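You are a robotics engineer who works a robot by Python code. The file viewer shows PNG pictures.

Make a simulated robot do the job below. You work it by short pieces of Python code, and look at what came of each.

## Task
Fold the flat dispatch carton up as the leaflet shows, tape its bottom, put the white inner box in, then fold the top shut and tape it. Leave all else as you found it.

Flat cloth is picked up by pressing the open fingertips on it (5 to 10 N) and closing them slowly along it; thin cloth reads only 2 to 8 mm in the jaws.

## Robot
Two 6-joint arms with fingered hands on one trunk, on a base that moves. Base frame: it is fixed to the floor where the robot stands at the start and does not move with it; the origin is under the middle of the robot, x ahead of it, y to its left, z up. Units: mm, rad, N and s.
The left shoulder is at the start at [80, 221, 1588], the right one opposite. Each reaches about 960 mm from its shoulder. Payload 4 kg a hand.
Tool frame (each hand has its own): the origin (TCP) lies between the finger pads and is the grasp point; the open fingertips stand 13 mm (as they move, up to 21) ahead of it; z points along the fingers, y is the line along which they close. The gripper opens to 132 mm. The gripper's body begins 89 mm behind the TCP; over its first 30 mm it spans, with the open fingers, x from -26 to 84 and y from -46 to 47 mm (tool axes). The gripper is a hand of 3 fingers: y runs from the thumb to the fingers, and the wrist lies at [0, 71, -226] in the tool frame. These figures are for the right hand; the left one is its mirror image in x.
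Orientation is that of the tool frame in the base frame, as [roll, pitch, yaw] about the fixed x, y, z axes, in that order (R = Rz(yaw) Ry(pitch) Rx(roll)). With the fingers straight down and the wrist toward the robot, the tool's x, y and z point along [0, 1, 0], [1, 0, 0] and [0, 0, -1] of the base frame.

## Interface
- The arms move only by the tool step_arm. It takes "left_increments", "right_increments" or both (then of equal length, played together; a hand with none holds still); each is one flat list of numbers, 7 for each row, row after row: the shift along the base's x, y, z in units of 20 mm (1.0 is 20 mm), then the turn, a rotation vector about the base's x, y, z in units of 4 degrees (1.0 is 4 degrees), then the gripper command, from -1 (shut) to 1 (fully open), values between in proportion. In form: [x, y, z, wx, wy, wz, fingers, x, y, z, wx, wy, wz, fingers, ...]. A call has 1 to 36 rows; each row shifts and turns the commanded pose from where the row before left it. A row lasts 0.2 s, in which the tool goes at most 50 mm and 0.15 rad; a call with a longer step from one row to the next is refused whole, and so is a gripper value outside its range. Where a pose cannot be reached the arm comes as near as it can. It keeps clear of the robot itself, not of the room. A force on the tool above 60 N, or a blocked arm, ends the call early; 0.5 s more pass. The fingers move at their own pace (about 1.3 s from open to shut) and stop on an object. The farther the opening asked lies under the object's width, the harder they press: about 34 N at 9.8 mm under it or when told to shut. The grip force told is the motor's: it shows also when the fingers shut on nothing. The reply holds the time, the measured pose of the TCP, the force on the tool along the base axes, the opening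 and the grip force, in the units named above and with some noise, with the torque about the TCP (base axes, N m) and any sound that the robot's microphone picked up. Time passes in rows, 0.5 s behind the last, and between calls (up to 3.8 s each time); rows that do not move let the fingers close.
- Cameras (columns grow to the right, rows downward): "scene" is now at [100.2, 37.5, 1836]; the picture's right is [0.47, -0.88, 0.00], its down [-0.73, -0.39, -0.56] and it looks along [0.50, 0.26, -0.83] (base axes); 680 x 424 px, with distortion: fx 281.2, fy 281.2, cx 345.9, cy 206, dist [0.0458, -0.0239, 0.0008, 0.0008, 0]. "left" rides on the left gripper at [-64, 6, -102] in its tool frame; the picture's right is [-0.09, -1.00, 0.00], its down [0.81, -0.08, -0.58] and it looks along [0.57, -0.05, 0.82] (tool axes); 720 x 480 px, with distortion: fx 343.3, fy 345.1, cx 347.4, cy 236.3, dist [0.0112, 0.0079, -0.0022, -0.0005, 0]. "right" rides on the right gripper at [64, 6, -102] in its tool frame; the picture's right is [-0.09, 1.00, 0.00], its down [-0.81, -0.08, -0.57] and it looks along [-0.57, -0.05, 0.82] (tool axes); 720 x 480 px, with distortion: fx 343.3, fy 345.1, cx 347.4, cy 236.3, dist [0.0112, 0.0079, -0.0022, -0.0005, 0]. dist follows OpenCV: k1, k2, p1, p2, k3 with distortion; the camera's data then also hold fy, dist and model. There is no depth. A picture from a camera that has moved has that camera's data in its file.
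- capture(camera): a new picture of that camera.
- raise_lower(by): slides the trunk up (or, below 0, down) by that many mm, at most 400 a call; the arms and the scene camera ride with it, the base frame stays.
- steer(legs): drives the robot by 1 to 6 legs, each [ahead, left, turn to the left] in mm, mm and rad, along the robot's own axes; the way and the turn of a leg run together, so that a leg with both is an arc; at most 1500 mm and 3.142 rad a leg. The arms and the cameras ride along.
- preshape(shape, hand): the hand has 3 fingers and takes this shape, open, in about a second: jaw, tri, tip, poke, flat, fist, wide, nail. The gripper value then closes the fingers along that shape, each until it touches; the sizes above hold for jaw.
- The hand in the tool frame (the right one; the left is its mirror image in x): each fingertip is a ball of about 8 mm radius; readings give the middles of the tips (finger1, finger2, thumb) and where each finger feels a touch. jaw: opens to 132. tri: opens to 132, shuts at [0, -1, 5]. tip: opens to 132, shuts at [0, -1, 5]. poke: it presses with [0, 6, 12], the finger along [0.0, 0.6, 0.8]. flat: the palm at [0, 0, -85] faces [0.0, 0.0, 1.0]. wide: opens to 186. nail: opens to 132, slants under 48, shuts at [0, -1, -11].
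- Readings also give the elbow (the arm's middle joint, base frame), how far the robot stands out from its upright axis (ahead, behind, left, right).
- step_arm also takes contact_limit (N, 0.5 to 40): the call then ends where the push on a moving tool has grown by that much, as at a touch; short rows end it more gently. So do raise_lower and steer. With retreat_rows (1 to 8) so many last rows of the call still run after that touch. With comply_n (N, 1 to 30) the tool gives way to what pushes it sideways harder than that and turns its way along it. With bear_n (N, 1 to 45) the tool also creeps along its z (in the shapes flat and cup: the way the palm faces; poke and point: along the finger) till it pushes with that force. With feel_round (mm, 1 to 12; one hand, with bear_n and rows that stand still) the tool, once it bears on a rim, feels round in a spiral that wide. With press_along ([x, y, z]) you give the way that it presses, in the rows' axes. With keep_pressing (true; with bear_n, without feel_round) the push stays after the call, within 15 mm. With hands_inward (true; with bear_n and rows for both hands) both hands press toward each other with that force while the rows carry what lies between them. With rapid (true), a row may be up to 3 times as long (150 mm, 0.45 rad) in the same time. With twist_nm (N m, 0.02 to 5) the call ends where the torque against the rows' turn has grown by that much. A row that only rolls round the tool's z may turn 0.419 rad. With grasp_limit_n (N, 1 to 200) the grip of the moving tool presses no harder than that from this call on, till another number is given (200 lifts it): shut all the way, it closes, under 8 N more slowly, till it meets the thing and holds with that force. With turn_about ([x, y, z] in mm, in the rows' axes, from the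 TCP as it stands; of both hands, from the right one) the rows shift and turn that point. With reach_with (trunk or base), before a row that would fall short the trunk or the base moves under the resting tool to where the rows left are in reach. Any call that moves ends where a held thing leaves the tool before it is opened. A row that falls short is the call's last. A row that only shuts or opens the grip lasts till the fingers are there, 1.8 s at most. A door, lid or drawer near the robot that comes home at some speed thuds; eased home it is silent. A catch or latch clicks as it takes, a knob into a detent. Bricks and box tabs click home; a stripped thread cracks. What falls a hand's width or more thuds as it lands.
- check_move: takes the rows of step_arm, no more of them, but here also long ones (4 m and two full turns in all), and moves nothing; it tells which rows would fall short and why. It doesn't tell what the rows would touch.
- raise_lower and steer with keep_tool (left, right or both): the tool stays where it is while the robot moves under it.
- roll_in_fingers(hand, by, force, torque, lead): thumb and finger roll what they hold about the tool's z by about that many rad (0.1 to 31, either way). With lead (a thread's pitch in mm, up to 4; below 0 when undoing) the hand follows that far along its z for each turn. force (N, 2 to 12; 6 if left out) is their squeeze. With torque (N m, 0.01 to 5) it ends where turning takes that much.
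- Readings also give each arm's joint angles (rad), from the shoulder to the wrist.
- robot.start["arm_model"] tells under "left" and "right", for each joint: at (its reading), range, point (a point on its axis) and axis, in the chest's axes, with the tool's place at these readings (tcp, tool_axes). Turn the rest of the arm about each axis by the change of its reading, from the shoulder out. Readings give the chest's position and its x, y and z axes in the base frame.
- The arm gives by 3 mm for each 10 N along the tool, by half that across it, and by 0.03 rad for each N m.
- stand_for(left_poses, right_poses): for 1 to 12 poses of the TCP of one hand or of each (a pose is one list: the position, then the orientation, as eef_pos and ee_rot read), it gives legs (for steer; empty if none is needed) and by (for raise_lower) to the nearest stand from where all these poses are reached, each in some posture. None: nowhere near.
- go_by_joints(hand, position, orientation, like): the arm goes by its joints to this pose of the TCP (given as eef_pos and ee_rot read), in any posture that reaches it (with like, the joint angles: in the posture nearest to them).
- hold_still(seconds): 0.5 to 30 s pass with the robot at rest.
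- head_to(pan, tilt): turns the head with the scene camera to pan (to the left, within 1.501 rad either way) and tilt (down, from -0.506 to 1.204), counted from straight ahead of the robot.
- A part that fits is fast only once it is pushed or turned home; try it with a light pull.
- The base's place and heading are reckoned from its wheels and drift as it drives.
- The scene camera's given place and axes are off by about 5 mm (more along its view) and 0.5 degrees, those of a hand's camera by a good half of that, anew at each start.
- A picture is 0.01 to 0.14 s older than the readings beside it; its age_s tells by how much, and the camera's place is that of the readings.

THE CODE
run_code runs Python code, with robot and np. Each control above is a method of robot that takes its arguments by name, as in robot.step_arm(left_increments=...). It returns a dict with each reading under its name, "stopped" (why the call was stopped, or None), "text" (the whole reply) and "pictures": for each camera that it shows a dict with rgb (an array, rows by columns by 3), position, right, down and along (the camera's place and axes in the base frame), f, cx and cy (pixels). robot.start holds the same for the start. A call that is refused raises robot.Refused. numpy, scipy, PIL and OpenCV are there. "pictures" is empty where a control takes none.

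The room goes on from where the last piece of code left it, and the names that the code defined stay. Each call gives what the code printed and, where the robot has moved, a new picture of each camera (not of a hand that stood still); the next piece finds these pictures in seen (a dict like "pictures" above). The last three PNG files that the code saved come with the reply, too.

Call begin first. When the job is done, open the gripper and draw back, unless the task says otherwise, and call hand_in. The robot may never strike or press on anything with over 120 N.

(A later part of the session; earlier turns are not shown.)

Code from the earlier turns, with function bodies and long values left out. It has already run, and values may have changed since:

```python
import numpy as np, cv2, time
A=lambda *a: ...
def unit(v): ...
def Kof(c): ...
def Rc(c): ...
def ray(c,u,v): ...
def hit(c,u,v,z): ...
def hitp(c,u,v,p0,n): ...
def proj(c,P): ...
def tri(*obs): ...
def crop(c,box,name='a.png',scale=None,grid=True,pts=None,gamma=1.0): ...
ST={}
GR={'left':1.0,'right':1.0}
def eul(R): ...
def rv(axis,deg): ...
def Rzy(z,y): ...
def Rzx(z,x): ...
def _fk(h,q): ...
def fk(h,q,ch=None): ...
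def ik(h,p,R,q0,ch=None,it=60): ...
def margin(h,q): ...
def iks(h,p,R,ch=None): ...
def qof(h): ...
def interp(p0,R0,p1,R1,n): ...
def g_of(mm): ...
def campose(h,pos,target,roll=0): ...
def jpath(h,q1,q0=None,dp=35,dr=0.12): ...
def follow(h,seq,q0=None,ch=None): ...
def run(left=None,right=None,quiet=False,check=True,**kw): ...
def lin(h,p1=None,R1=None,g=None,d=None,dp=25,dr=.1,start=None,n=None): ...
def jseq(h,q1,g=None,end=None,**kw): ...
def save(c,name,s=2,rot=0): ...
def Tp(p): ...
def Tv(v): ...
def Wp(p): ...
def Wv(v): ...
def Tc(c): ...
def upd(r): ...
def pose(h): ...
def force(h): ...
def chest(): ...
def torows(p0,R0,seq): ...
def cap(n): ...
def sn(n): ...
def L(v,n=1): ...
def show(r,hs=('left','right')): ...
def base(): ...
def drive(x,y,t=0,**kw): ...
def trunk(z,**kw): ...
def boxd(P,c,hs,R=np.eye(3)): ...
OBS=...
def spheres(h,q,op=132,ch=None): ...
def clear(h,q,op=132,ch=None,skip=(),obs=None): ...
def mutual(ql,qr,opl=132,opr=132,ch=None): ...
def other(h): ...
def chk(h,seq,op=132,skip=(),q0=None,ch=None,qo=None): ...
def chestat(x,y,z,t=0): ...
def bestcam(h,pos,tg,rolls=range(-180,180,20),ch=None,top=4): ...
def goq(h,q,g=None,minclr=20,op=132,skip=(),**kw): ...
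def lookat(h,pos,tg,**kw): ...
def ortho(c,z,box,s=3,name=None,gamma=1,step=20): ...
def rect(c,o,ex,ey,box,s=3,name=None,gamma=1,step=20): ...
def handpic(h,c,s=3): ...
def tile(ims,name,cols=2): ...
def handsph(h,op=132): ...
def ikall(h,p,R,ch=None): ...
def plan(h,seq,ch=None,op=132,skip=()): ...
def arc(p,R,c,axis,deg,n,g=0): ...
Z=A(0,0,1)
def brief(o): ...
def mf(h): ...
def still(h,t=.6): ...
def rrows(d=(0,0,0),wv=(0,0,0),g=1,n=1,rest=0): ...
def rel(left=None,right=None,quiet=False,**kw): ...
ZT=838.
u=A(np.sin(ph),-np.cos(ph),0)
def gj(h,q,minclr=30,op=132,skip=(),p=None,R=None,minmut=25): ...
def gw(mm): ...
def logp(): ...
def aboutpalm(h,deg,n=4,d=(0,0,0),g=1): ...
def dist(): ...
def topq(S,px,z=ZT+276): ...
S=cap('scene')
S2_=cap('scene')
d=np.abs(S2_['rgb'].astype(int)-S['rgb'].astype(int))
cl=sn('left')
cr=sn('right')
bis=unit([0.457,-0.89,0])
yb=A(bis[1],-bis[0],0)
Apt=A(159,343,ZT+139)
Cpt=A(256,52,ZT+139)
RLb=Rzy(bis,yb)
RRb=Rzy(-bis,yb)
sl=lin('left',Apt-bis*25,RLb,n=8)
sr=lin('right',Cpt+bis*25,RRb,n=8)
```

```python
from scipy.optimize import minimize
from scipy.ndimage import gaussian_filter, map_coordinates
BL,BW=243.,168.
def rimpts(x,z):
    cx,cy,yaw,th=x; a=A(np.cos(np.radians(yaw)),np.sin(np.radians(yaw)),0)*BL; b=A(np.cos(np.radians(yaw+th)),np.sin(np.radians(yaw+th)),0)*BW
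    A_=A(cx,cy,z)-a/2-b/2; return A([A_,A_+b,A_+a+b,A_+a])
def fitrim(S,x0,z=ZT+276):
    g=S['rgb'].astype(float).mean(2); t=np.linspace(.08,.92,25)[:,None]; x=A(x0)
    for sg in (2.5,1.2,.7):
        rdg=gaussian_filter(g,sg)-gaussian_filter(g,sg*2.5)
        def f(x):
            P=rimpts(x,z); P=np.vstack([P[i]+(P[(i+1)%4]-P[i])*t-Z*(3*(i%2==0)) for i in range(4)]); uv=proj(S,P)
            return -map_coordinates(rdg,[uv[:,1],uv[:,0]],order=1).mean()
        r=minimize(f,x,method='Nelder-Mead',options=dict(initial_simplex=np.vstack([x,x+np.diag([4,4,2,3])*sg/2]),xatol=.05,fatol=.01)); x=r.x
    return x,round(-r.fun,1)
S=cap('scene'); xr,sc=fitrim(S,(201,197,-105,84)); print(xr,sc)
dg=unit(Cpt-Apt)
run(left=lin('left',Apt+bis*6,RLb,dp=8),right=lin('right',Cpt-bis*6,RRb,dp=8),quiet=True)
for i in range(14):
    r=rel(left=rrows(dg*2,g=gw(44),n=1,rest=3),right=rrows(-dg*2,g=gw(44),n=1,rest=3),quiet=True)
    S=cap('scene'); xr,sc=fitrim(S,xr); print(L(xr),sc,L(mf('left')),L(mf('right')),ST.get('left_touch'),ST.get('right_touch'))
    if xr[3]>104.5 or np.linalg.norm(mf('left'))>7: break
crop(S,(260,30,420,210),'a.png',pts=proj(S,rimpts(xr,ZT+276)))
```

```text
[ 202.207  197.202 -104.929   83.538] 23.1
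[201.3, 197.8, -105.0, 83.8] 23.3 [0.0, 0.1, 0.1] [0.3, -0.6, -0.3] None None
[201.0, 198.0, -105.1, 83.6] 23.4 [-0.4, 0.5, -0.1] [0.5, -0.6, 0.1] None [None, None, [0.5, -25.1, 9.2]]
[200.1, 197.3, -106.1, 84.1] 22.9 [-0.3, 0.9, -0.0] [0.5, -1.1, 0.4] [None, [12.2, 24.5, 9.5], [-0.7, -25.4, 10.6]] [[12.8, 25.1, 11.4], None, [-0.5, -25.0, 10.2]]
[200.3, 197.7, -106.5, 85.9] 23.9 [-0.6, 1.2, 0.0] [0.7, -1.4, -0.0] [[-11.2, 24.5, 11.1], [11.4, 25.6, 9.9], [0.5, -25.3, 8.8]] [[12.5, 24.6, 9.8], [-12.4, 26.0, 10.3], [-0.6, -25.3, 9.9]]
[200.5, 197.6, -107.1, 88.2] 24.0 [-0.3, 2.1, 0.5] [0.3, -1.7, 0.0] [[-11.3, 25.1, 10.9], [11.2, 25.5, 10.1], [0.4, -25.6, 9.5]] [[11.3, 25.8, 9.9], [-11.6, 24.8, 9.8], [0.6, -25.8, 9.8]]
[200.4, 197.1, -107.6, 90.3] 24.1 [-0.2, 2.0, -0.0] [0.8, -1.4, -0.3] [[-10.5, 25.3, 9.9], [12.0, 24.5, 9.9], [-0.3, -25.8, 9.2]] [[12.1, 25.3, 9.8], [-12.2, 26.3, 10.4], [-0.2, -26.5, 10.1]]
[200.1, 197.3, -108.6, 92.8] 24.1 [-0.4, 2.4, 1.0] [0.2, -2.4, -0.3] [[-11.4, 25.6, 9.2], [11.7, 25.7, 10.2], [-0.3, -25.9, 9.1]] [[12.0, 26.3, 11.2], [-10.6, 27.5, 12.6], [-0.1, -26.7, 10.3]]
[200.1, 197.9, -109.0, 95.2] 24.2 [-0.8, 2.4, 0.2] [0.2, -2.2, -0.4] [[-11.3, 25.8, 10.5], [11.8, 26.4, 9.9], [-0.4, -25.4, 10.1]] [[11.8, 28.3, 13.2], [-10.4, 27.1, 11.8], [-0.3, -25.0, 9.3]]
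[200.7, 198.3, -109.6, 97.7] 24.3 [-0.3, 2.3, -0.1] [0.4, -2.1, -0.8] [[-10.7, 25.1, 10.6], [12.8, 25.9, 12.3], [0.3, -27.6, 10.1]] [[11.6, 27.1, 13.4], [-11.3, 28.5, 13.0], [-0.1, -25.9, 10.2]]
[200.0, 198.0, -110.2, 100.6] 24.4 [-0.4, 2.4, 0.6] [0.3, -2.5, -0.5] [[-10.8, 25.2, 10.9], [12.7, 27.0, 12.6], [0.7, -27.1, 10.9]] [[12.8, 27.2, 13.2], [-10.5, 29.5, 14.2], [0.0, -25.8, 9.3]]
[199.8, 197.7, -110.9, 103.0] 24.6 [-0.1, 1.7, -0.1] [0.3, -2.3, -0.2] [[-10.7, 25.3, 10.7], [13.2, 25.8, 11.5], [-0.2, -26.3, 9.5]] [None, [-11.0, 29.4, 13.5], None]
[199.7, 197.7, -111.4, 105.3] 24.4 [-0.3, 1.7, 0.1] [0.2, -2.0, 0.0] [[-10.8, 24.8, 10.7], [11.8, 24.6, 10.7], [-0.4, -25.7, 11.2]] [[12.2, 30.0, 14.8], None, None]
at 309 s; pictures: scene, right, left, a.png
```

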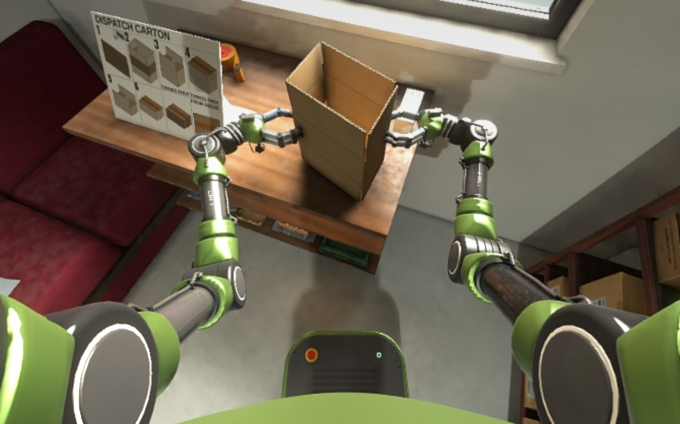

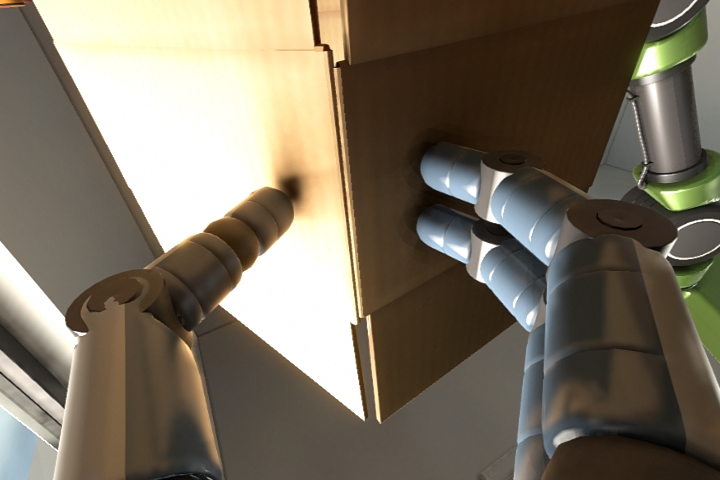

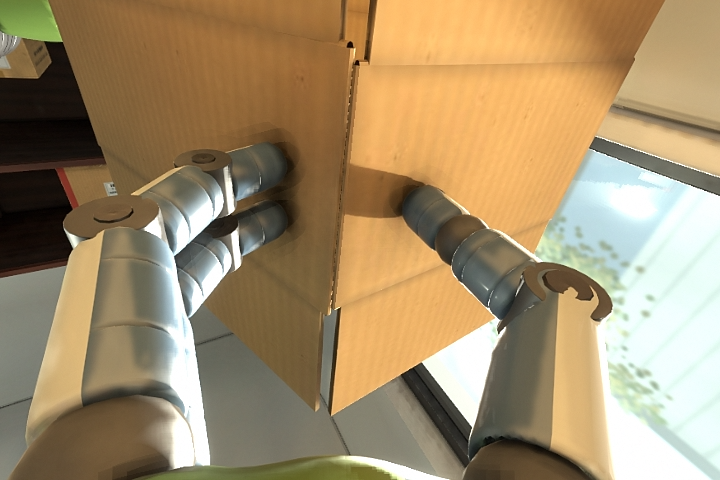

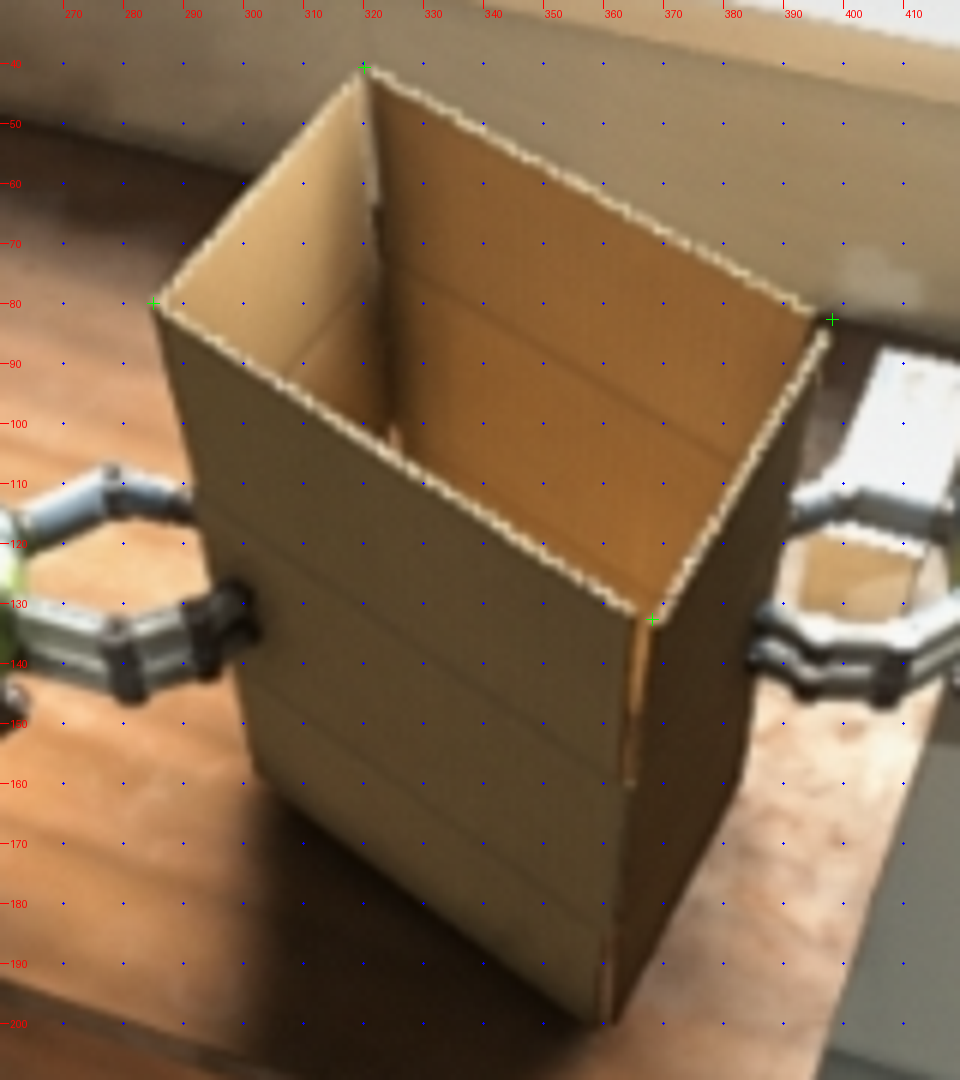

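```python
for i in range(6):
    r=rel(left=rrows(-dg*4,g=gw(44),n=2,rest=2),right=rrows(dg*4,g=gw(44),n=2,rest=2),quiet=True)
    S=cap('scene'); xr,sc=fitrim(S,xr); print(L(xr),sc,L(mf('left')),L(mf('right')))
crop(S,(260,30,420,210),'a.png',pts=proj(S,rimpts(xr,ZT+276)))
```

```text
[200.1, 196.8, -110.5, 102.0] 24.5 [-0.4, 0.9, 0.0] [0.0, -0.5, 0.0]
[200.1, 196.9, -109.6, 97.2] 24.3 [-0.2, 0.6, 0.1] [0.1, 0.0, 0.1]
[200.1, 196.8, -108.2, 92.8] 24.5 [-0.3, 0.5, -0.1] [-0.1, -0.2, -0.2]
[200.1, 196.6, -107.4, 89.6] 24.2 [-0.0, 0.1, -0.2] [-0.3, -0.2, -0.4]
[200.0, 196.6, -107.4, 89.7] 24.2 [-0.1, 0.1, -0.1] [0.3, -0.1, -0.3]
[200.1, 196.6, -107.4, 89.6] 24.2 [0.0, -0.1, 0.1] [0.1, -0.3, -0.2]
at 314 s; pictures: scene, right, left, a.png
```

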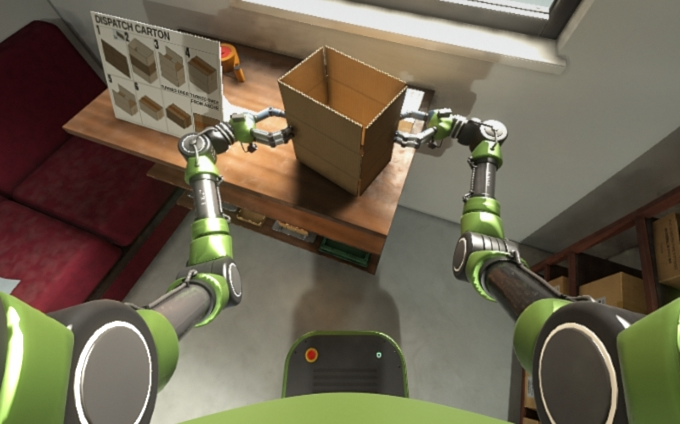

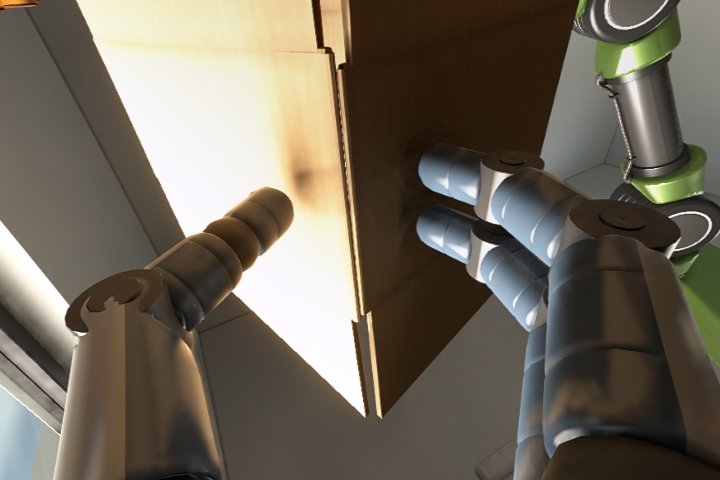

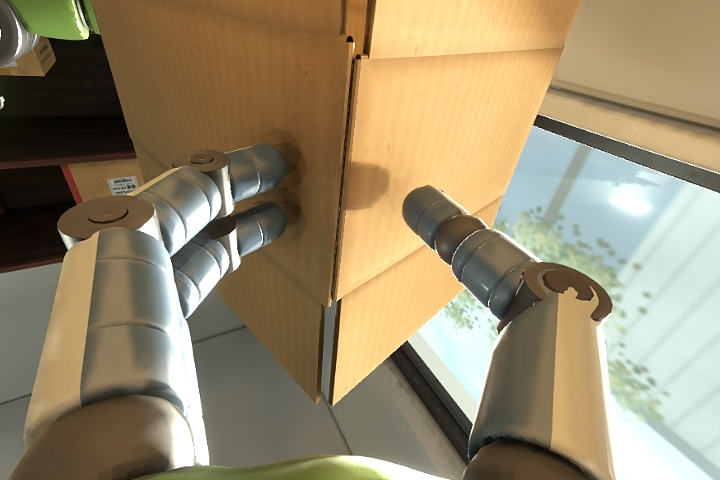

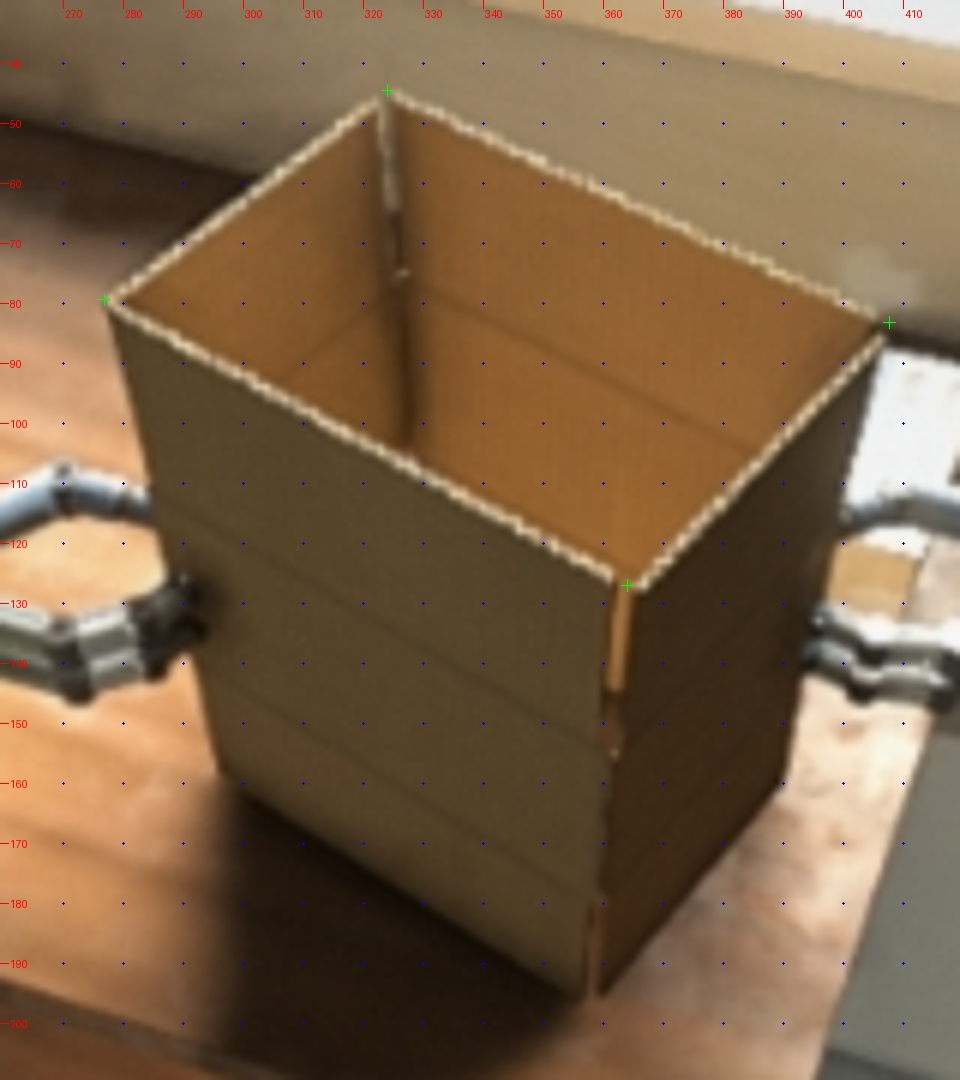

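```python
r=rel(left=rrows(-bis*30,g=gw(44),n=3),right=rrows(bis*30,g=gw(44),n=3),quiet=True)
def frame(xr,off=(4,0)):
    y=np.radians(xr[2]); a=A(np.cos(y),np.sin(y),0); return A(xr[0]+off[0],xr[1]+off[1],0),a,np.cross(Z,a)
bc,ba,bb=frame(xr); print(bc,ba,bb)
def setbox(bc,ba,z0,z1): OBS['carton']=(A(bc[0],bc[1],(z0+z1)/2),(BL/2+2,BW/2+2,(z1-z0)/2),np.array([ba,np.cross(Z,ba),Z]).T)
setbox(bc,ba,ZT,ZT+277)
TIPF=A(0,16.3,15)
def foldpose(hinge,inw,ydir,beta,rc,pitch=55,gap=0):
    b=np.radians(beta); p=np.radians(pitch)
    n=-inw*np.cos(b)+Z*np.sin(b); f=inw*np.sin(b)+Z*np.cos(b)
    R=Rzy(inw*np.cos(p)-Z*np.sin(p),ydir)
    P=hinge+f*rc+n*(1.5+8+12*abs(R[:,0]@n)+gap)
    return P-R@TIPF,R
def rcof(b): return np.interp(b,[0,55,120],[70,56,54])
ZH1=ZT+188.
def minorseq(h,betas,gap=0):
    sg=1 if h=='left' else -1
    return [(*foldpose(bc-sg*ba*BL/2+Z*ZH1,sg*ba,-bb,b,rcof(b),gap=gap),1) for b in betas]
for bx,by,cz,t in ((-368,376,1350,-.304),(-368,376,1450,-.304),(-400,300,1400,-.15),(-400,250,1400,0)):
    ch=chestat(bx,by,cz,t); print(bx,by,cz,t)
    for h in('left','right'):
        print('  ',h,[(d['mar'],d['sing'],d['q0'],d['clr']) for d in plan(h,minorseq(h,[0],40)+minorseq(h,range(0,115,15)),ch,0,skip=('carton',))])
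```

```text
[204.064 196.641   0.   ] [-0.299 -0.954  0.   ] [ 0.954 -0.299  0.   ]
-368 376 1350 -0.304
   left [(0.21, 1.51, [0.21, 0.56, 0.0, 1.9, 0.6, -1.72, -2.79], (86, 'leaflet', 16)), (0.15, 1.51, [0.21, 0.56, 0.0, 1.9, -2.54, 1.72, 0.35], (86, 'leaflet', 16))]
   right [(0.21, 1.51, [0.21, 0.56, 0.0, 1.9, 0.61, -1.72, -2.79], (184, 'table', 0)), (0.15, 1.51, [0.21, 0.56, 0.0, 1.9, -2.54, 1.72, 0.35], (184, 'table', 0))]
-368 376 1450 -0.304
   left [(0.17, 1.27, [0.21, 0.39, 0.0, 1.82, -2.55, 1.51, 0.21], (86, 'leaflet', 16)), (0.07, 1.27, [0.21, 0.4, 0.0, 1.82, 0.6, -1.51, -2.93], (86, 'leaflet', 16))]
   right [(0.17, 1.27, [0.21, 0.4, 0.0, 1.81, -2.54, 1.52, 0.21], (184, 'table', 0)), (0.07, 1.27, [0.21, 0.4, 0.0, 1.81, 0.6, -1.52, -2.93], (184, 'table', 0))]
-400 300 1400 -0.15
   left [(0.26, 1.39, [0.17, 0.6, 0.0, 1.64, -2.47, 1.59, 0.15], (86, 'leaflet', 16)), (0.01, 1.39, [0.17, 0.6, 0.0, 1.64, 0.67, -1.59, -2.99], (86, 'leaflet', 16))]
   right [(0.25, 1.37, [0.22, 0.4, 0.0, 1.99, 0.51, -1.61, -2.75], (184, 'table', 0)), (0.04, 1.37, [0.22, 0.4, 0.0, 1.99, -2.64, 1.61, 0.39], (184, 'table', 0))]
-400 250 1400 0
   left [(0.31, 1.39, [0.08, 0.68, 0.0, 1.49, -2.44, 1.57, 0.07], (86, 'leaflet', 16))]
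   right [(0.32, 1.38, [0.31, 0.3, 0.0, 2.15, 0.46, -1.65, -2.69], (184, 'table', 0))]
at 315 s; pictures: scene, right, left
```

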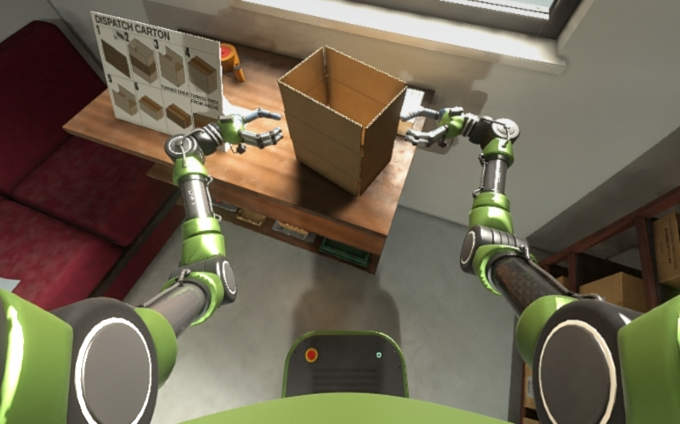

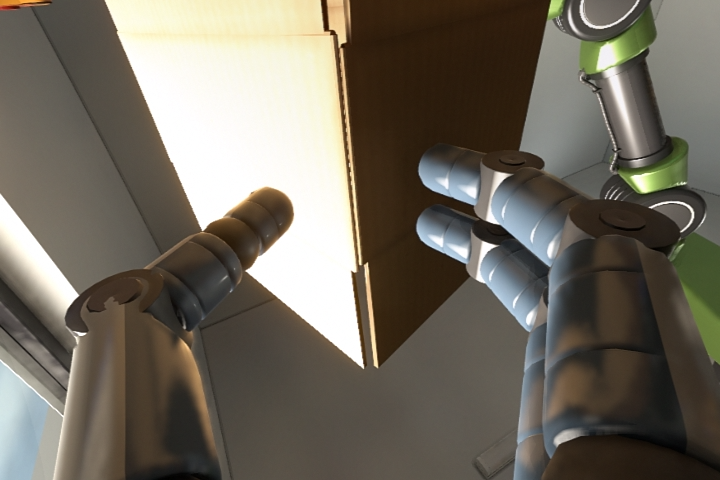

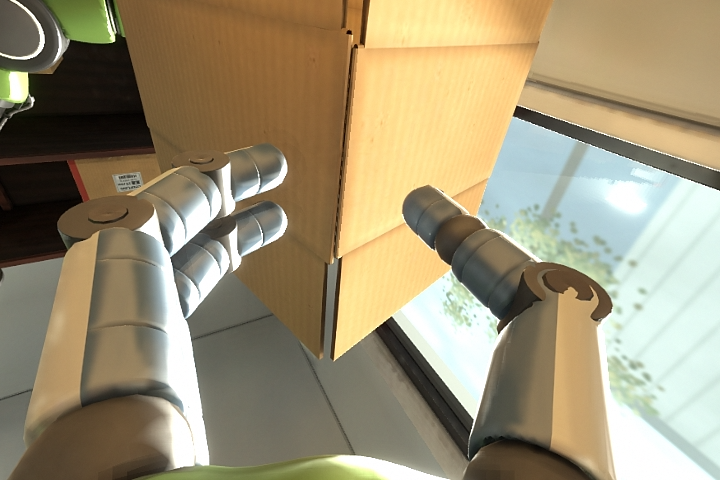

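```python
def foldR(inw,ydir,pitch): p=np.radians(pitch); return Rzy(inw*np.cos(p)-Z*np.sin(p),ydir)
hw=A(np.cos(.349),np.sin(.349),0); hu=A(hw[1],-hw[0],0)
sl=lin('left',d=(-20,10,60)); sl+=lin('left',(60,400,1130),foldR(hu,-hw,35),start=sl[-1])
sr=lin('right',d=(0,-20,60)); sr+=lin('right',(230,-70,1130),foldR(-hu,-hw,35),start=sr[-1])
a,b=chk('left',sl,44),chk('right',sr,44); print(a,b)
assert min(a['clr'][0],b['clr'][0])>10
run(left=sl,right=sr); trunk(1410)
for h in('left','right'): upd(robot.preshape(shape='flat',hand=h)); GR[h]=1
b0,t0=base()
for t in np.linspace(0,1,6):
    ch=chestat(b0[0]+(-368-b0[0])*t,b0[1]+(376-b0[1])*t,1410,t0+(-.304-t0)*t); print(clear('left',qof('left'),0,ch),clear('right',qof('right'),0,ch))
```

```text
{'err': np.float64(0.0), 'mar': 0.29, 'clr': (30, 'carton', 8), 'mut': (331, 4, 8), 'q': [0.45, 0.65, 0.0, 1.82, -2.12, 1.72, 0.52]} {'err': np.float64(0.0), 'mar': 0.29, 'clr': (33, 'carton', 0), 'mut': (328, 0, 8), 'q': [0.44, 0.66, 0.0, 1.81, -2.12, 1.72, 0.52]}
t 317.6 stopped None
  left [61.6, 399.3, 1129.0] z [0.28, -0.77, -0.57] y [-0.94, -0.35, -0.0] F [0.5, 1.5, -0.1] T [-0.02, -0.0, -0.01] open 45.0 ff 0.2 q [0.44, 0.64, 0.0, 1.84, -2.13, 1.72, 0.53]
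  right [228.6, -69.8, 1128.9] z [-0.28, 0.77, -0.58] y [-0.94, -0.35, -0.0] F [0.6, 0.1, 0.4] T [-0.03, 0.01, -0.03] open 44.8 ff 0.1 q [0.45, 0.65, 0.0, 1.82, -2.11, 1.73, 0.51]
chest [-419.333  -34.322 1410.9  ] None
(163, 'carton', 8) (171, 'carton', 8)
(143, 'carton', 4) (172, 'carton', 8)
(143, 'carton', 4) (172, 'carton', 8)
(146, 'leaflet', 16) (173, 'carton', 8)
(144, 'leaflet', 16) (173, 'carton', 0)
(133, 'leaflet', 21) (170, 'carton', 0)
at 321 s; pictures: scene, right, left
```

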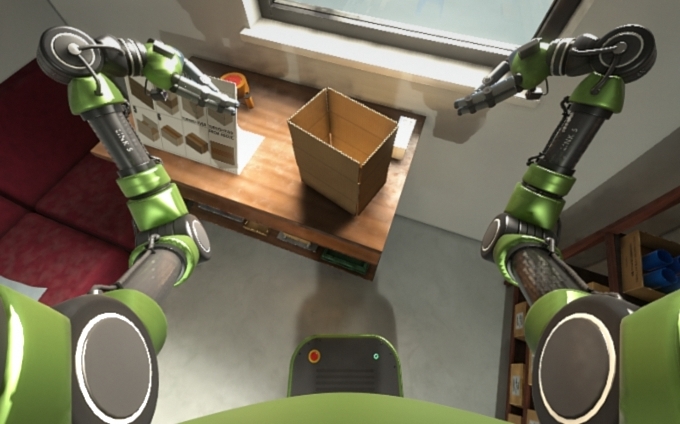

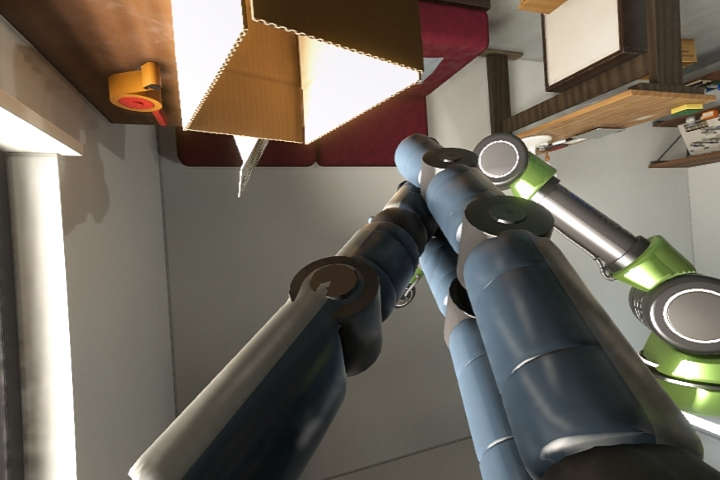

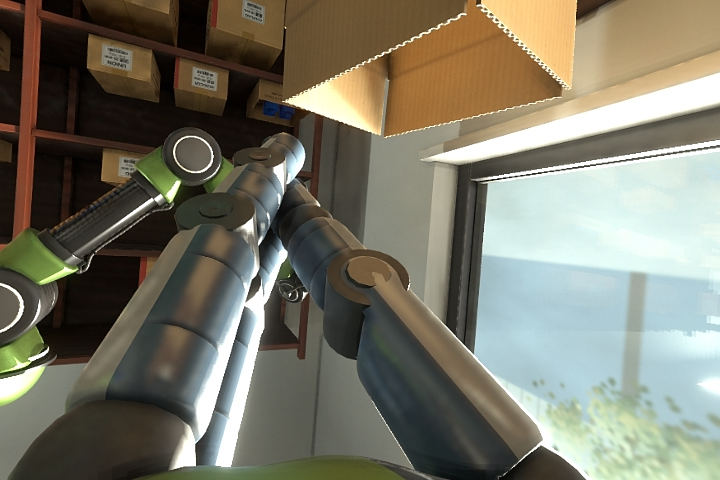

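```python
drive(-368,376,-.304); still('left')
S=cap('scene'); xr,sc=fitrim(S,xr); print(xr,sc)
cl=cap('left'); cr=cap('right')
P=rimpts(xr,ZT+276)
crop(cl,(150,0,600,240),'a.png',pts=proj(cl,P)); crop(cr,(150,0,600,240),'b.png',pts=proj(cr,P)); crop(S,(260,60,440,240),'c.png',pts=proj(S,P))
```

```text
base (array([-365.716,  381.563]), -0.321) None
[ 201.777  200.089 -107.037   89.115] 24.5
at 325 s; pictures: scene, right, left, a.png, b.png, c.png
```

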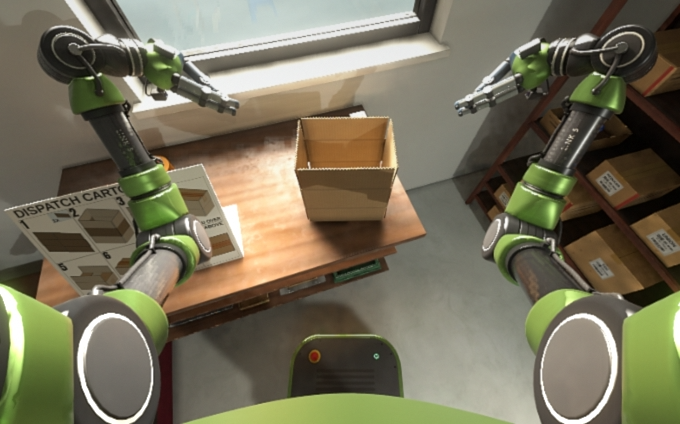

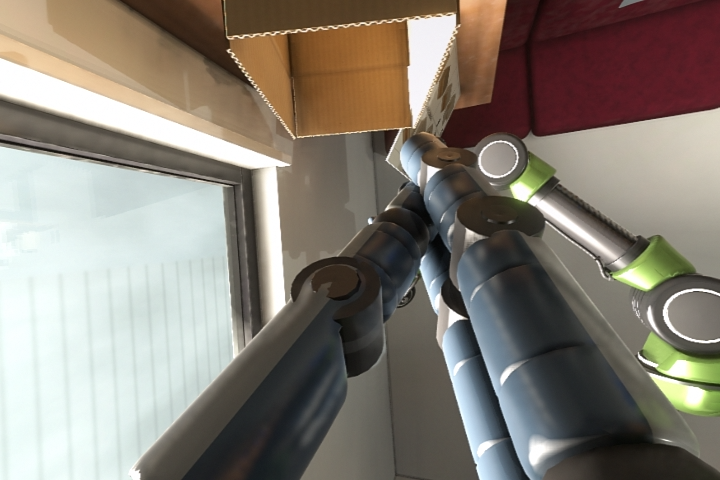

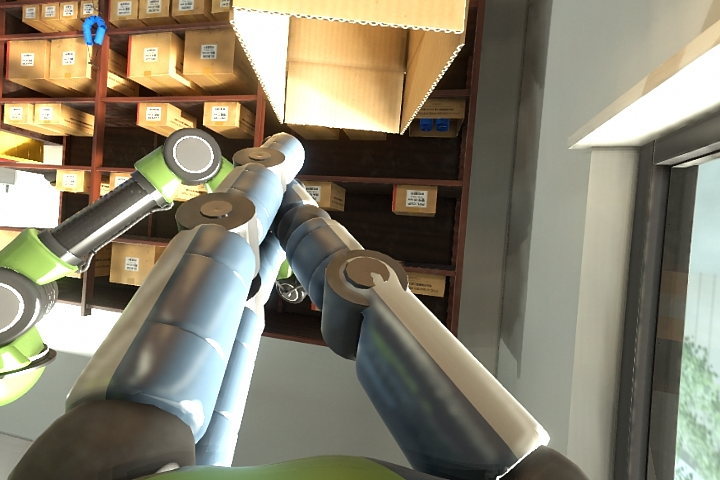

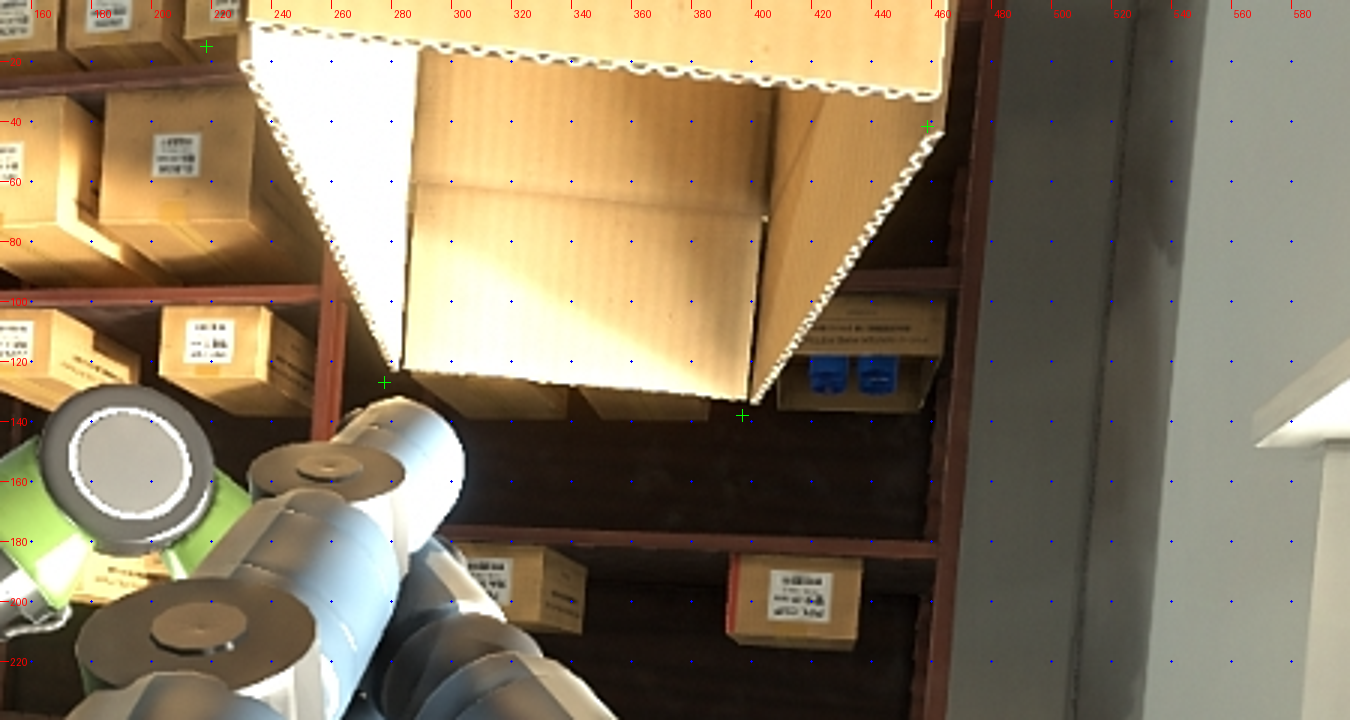

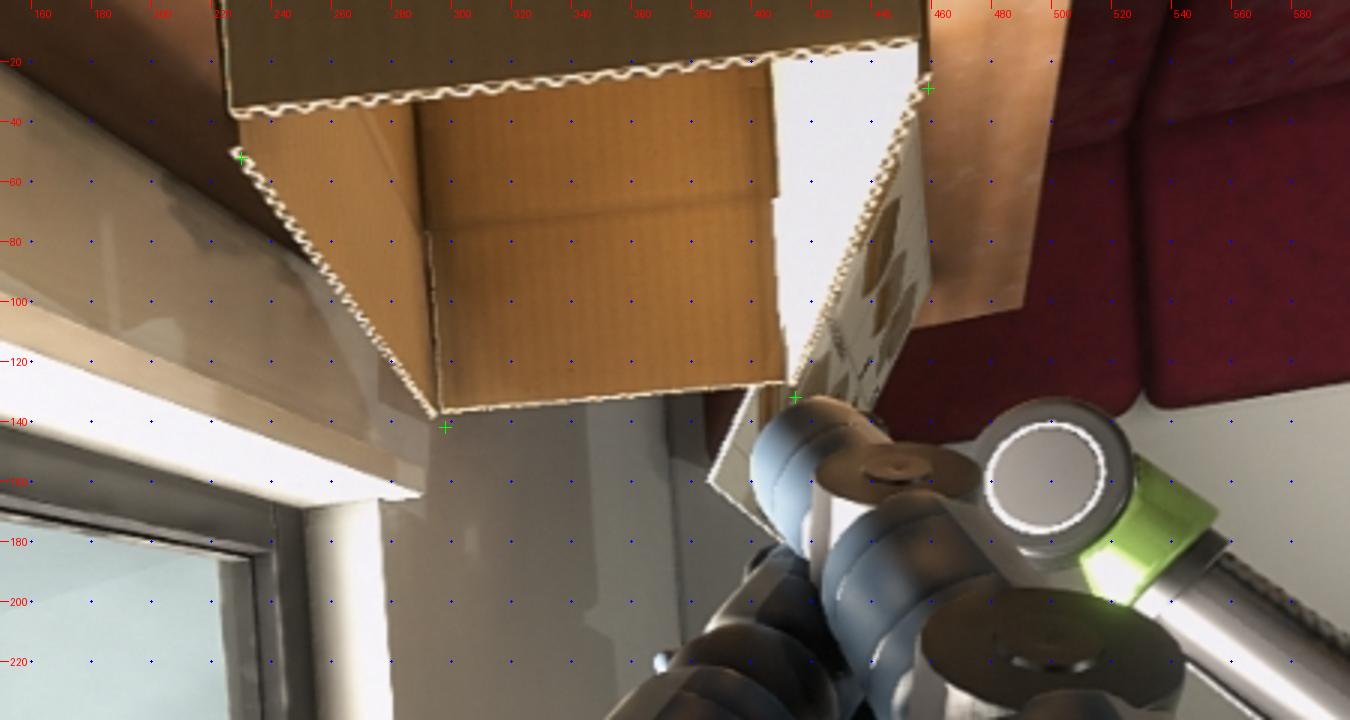

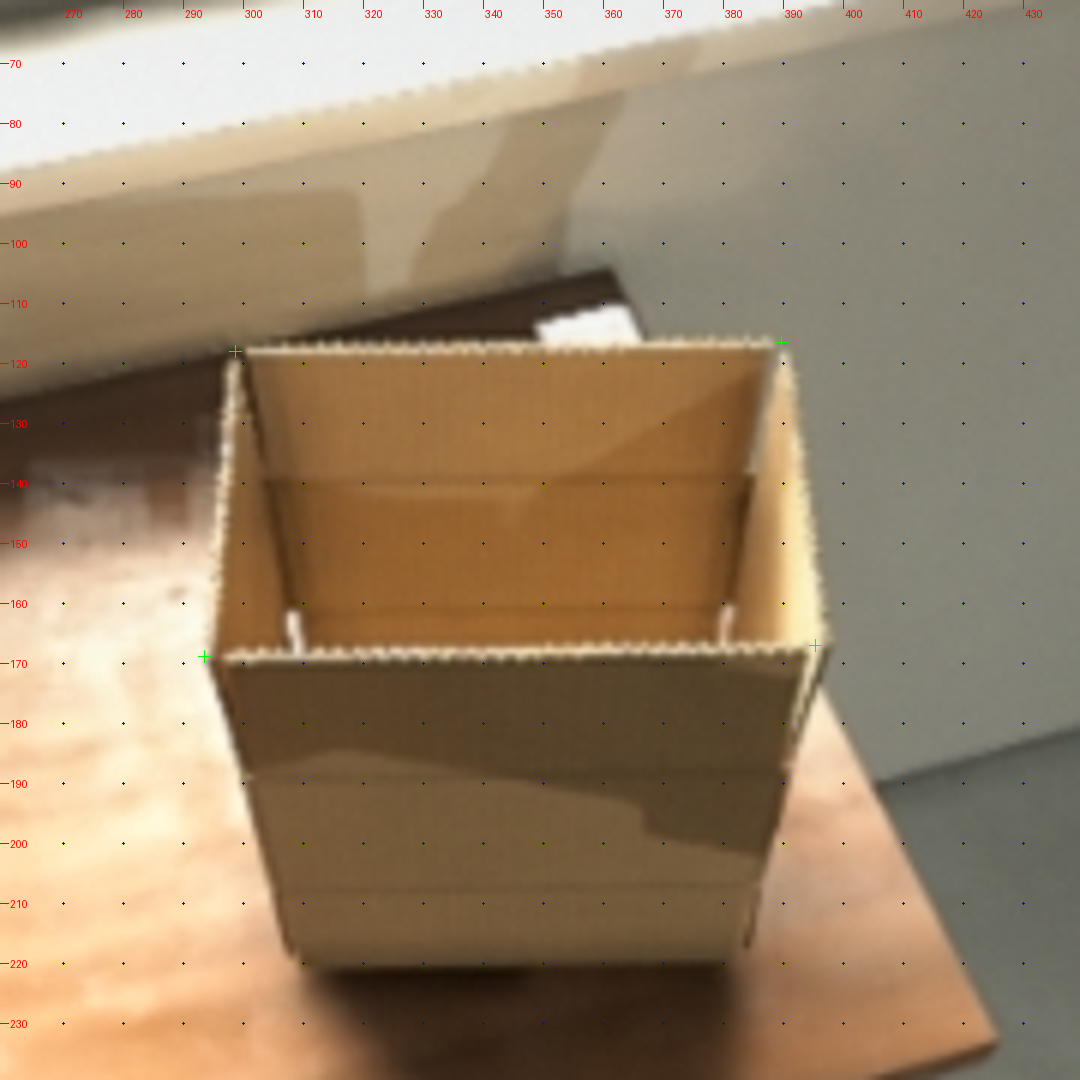

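```python
pts=[]
for n,a,b,s in(('A',(231.5,21),(413.5,127.5),(296.5,169)),('B',(462.5,44),(294,137.5),(300.5,118)),('C',(401,133.5),(228,50),(388,116.5)),('D',(281,122),(458.5,25.5),(393.5,167.5))):
    p,e=tri((cl,*a),(cr,*b)); pts.append(p); print(n,p,e,'scene',hit(S,*s,p[2])-p)
pts=A(pts); print(pts.mean(0),np.linalg.norm(pts[0]-pts[3]),np.linalg.norm(pts[1]-pts[2]),np.linalg.norm(pts[0]-pts[1]),np.linalg.norm(pts[2]-pts[3]))
for n,a,b in(('minorL near',(233,9),(411,127)),('minorL far',(462,32),(296,136.5)),('minorR far',(398.5,133),(227,37.5)),('minorR near',(284.5,123),(455,13.5))):
    print(n,tri((cl,*a),(cr,*b)))
```

```text
A [ 157.685  329.55  1110.76 ] [1.3, 1.3] scene [-0.024  5.769  0.   ]
B [ 319.451  281.144 1110.042] [1.1, 1.1] scene [1.193 4.17  0.   ]
C [ 251.813   62.91  1108.787] [0.3, 0.3] scene [ 1.178 -3.488  0.   ]
D [  88.837  111.69  1108.808] [2.7, 2.7] scene [1.165 0.665 0.   ]
[ 204.447  196.324 1109.599] 228.48800062543845 228.47854398920288 168.854568644556 170.1198010427299
minorL near (array([ 162.547,  336.188, 1107.214]), [1.8, 1.8])
minorL far (array([ 319.086,  288.493, 1106.267]), [0.1, 0.1])
minorR far (array([ 246.566,   55.138, 1105.271]), [1.0, 1.0])
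minorR near (array([  89.816,  101.307, 1106.327]), [1.9, 1.9])
at 325 s; pictures: none, as the robot has not moved
```

```python
BL,BW=245.,169.; ZTOP=1109.6; ZH1=1023.
bc,ba,bb=frame((204.4,196.3,-107.3),(0,0)); setbox(bc,ba,ZT,ZTOP)
def minorseq(h,betas,gap=0,pitch=50):
    sg=1 if h=='left' else -1
    return [(*foldpose(bc-sg*ba*BL/2+Z*ZH1,sg*ba,-bb,b,rcof(b),pitch,gap),1) for b in betas]
sq={}
for h in('left','right'):
    t=minorseq(h,[0],25)[0]; s=lin(h,t[0]+Z*60,t[1]); s+=lin(h,t[0],t[1],start=s[-1]); sq[h]=s
    print(chk(h,s,0)); print(chk(h,s+minorseq(h,range(0,116,5)),0,skip=('carton',)))
run(left=sq['left'],right=sq['right']); print(ST['left_fingertips'],ST['right_fingertips'])
S=cap('scene'); crop(S,(200,40,500,240),'a.png')
```

```text
{'err': np.float64(0.0), 'mar': 0.3, 'clr': (30, 'carton', 0), 'mut': (372, 25, 25), 'q': [0.22, 0.42, 0.0, 1.86, -2.48, 1.55, 0.31]}
{'err': np.float64(0.0), 'mar': 0.24, 'clr': (82, 'leaflet', 16), 'mut': (351, 0, 4), 'q': [0.0, 0.3, 0.0, 1.79, -2.62, 1.3, 0.35]}
{'err': np.float64(0.0), 'mar': 0.29, 'clr': (30, 'carton', 4), 'mut': (371, 25, 25), 'q': [0.2, 0.44, 0.0, 1.82, -2.47, 1.55, 0.28]}
{'err': np.float64(0.0), 'mar': 0.26, 'clr': (172, 'table', 0), 'mut': (341, 0, 4), 'q': [-0.01, 0.32, 0.0, 1.76, -2.6, 1.3, 0.33]}
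t 327.6 stopped None
  left [272.0, 362.0, 1103.9] z [-0.19, -0.62, -0.76] y [-0.96, 0.29, 0.0] F [1.2, 0.7, -0.3] T [0.03, 0.04, 0.0] open 0.0 ff 0.1 q [0.22, 0.41, 0.0, 1.88, -2.48, 1.56, 0.32]
  right [167.8, 23.0, 1104.4] z [0.19, 0.62, -0.76] y [-0.95, 0.3, 0.0] F [-0.7, -1.1, -0.3] T [-0.01, -0.04, 0.0] open 0.4 ff 0.1 q [0.21, 0.44, 0.0, 1.83, -2.46, 1.55, 0.29]
[[-11.6, 25.8, 16.8], [11.4, 25.1, 15.9], [-0.3, 23.0, 1.6]] [[11.9, 24.7, 15.9], [-11.6, 25.1, 16.5], [-1.2, 22.4, 1.0]]
at 328 s; pictures: scene, right, left, a.png
```

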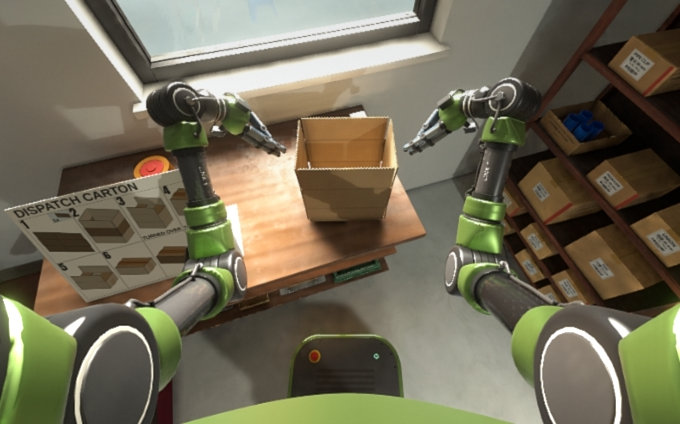

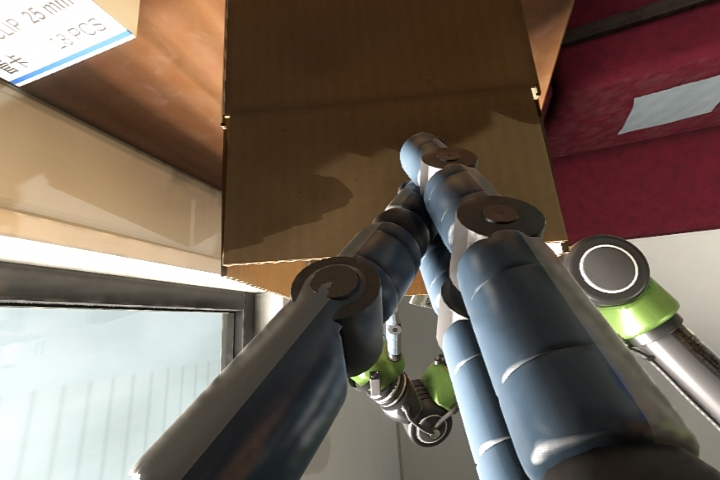

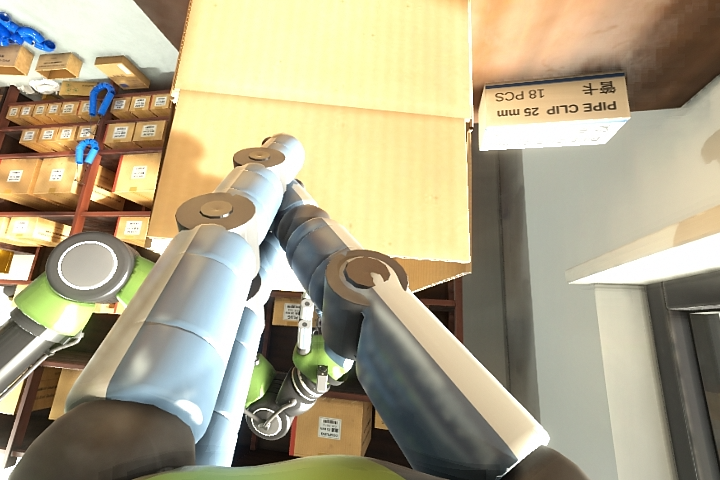

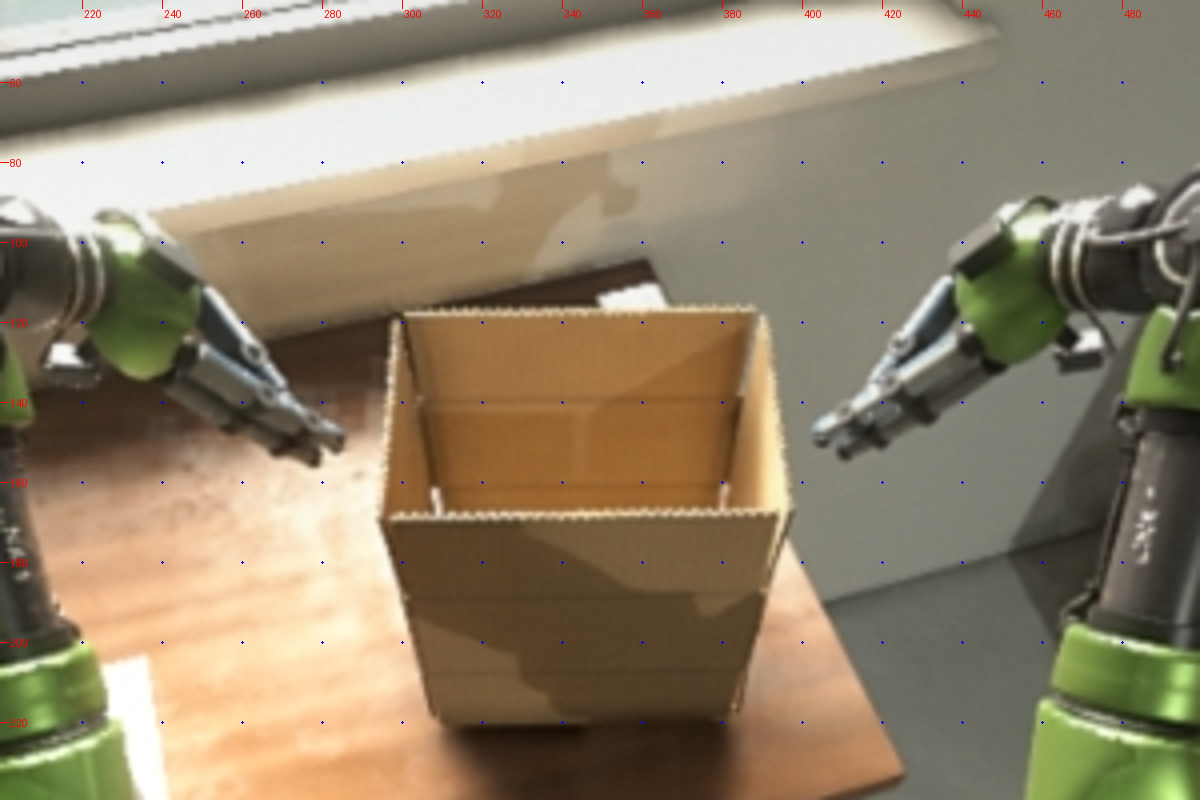

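```python
TIPF=A(0,25,16)
def rcof(b): return np.interp(b,[0,55,120],[66,54,52])
sq={h:lin(h,*minorseq(h,[0],6)[0][:2],dp=8)+minorseq(h,[0],3)+minorseq(h,np.arange(0,50.1,2.5)) for h in('left','right')}
for h in sq: sq[h]+=sq[h][-1:]*3
r=run(left=sq['left'],right=sq['right'])
S=cap('scene'); crop(S,(240,80,460,240),'a.png')
```

```text
t 333.3 stopped None
  left [256.9, 281.0, 1081.9] z [-0.19, -0.61, -0.77] y [-0.95, 0.3, 0.0] F [0.4, 2.7, 4.4] T [-0.04, 0.18, -0.09] open 0.0 ff 0.0 q [0.04, 0.38, 0.0, 1.84, -2.6, 1.43, 0.39]
  right [198.0, 96.6, 1078.5] z [0.19, 0.62, -0.76] y [-0.96, 0.3, -0.0] F [-1.0, -2.7, 3.5] T [0.13, 0.1, 0.1] open 0.4 ff 0.1 q [0.04, 0.4, 0.0, 1.81, -2.57, 1.43, 0.35]
  + left_mean force [-0.68, 2.5, 3.61]
  + right_mean force [0.17, -3.32, 3.44]
at 333 s; pictures: scene, right, left, a.png
```

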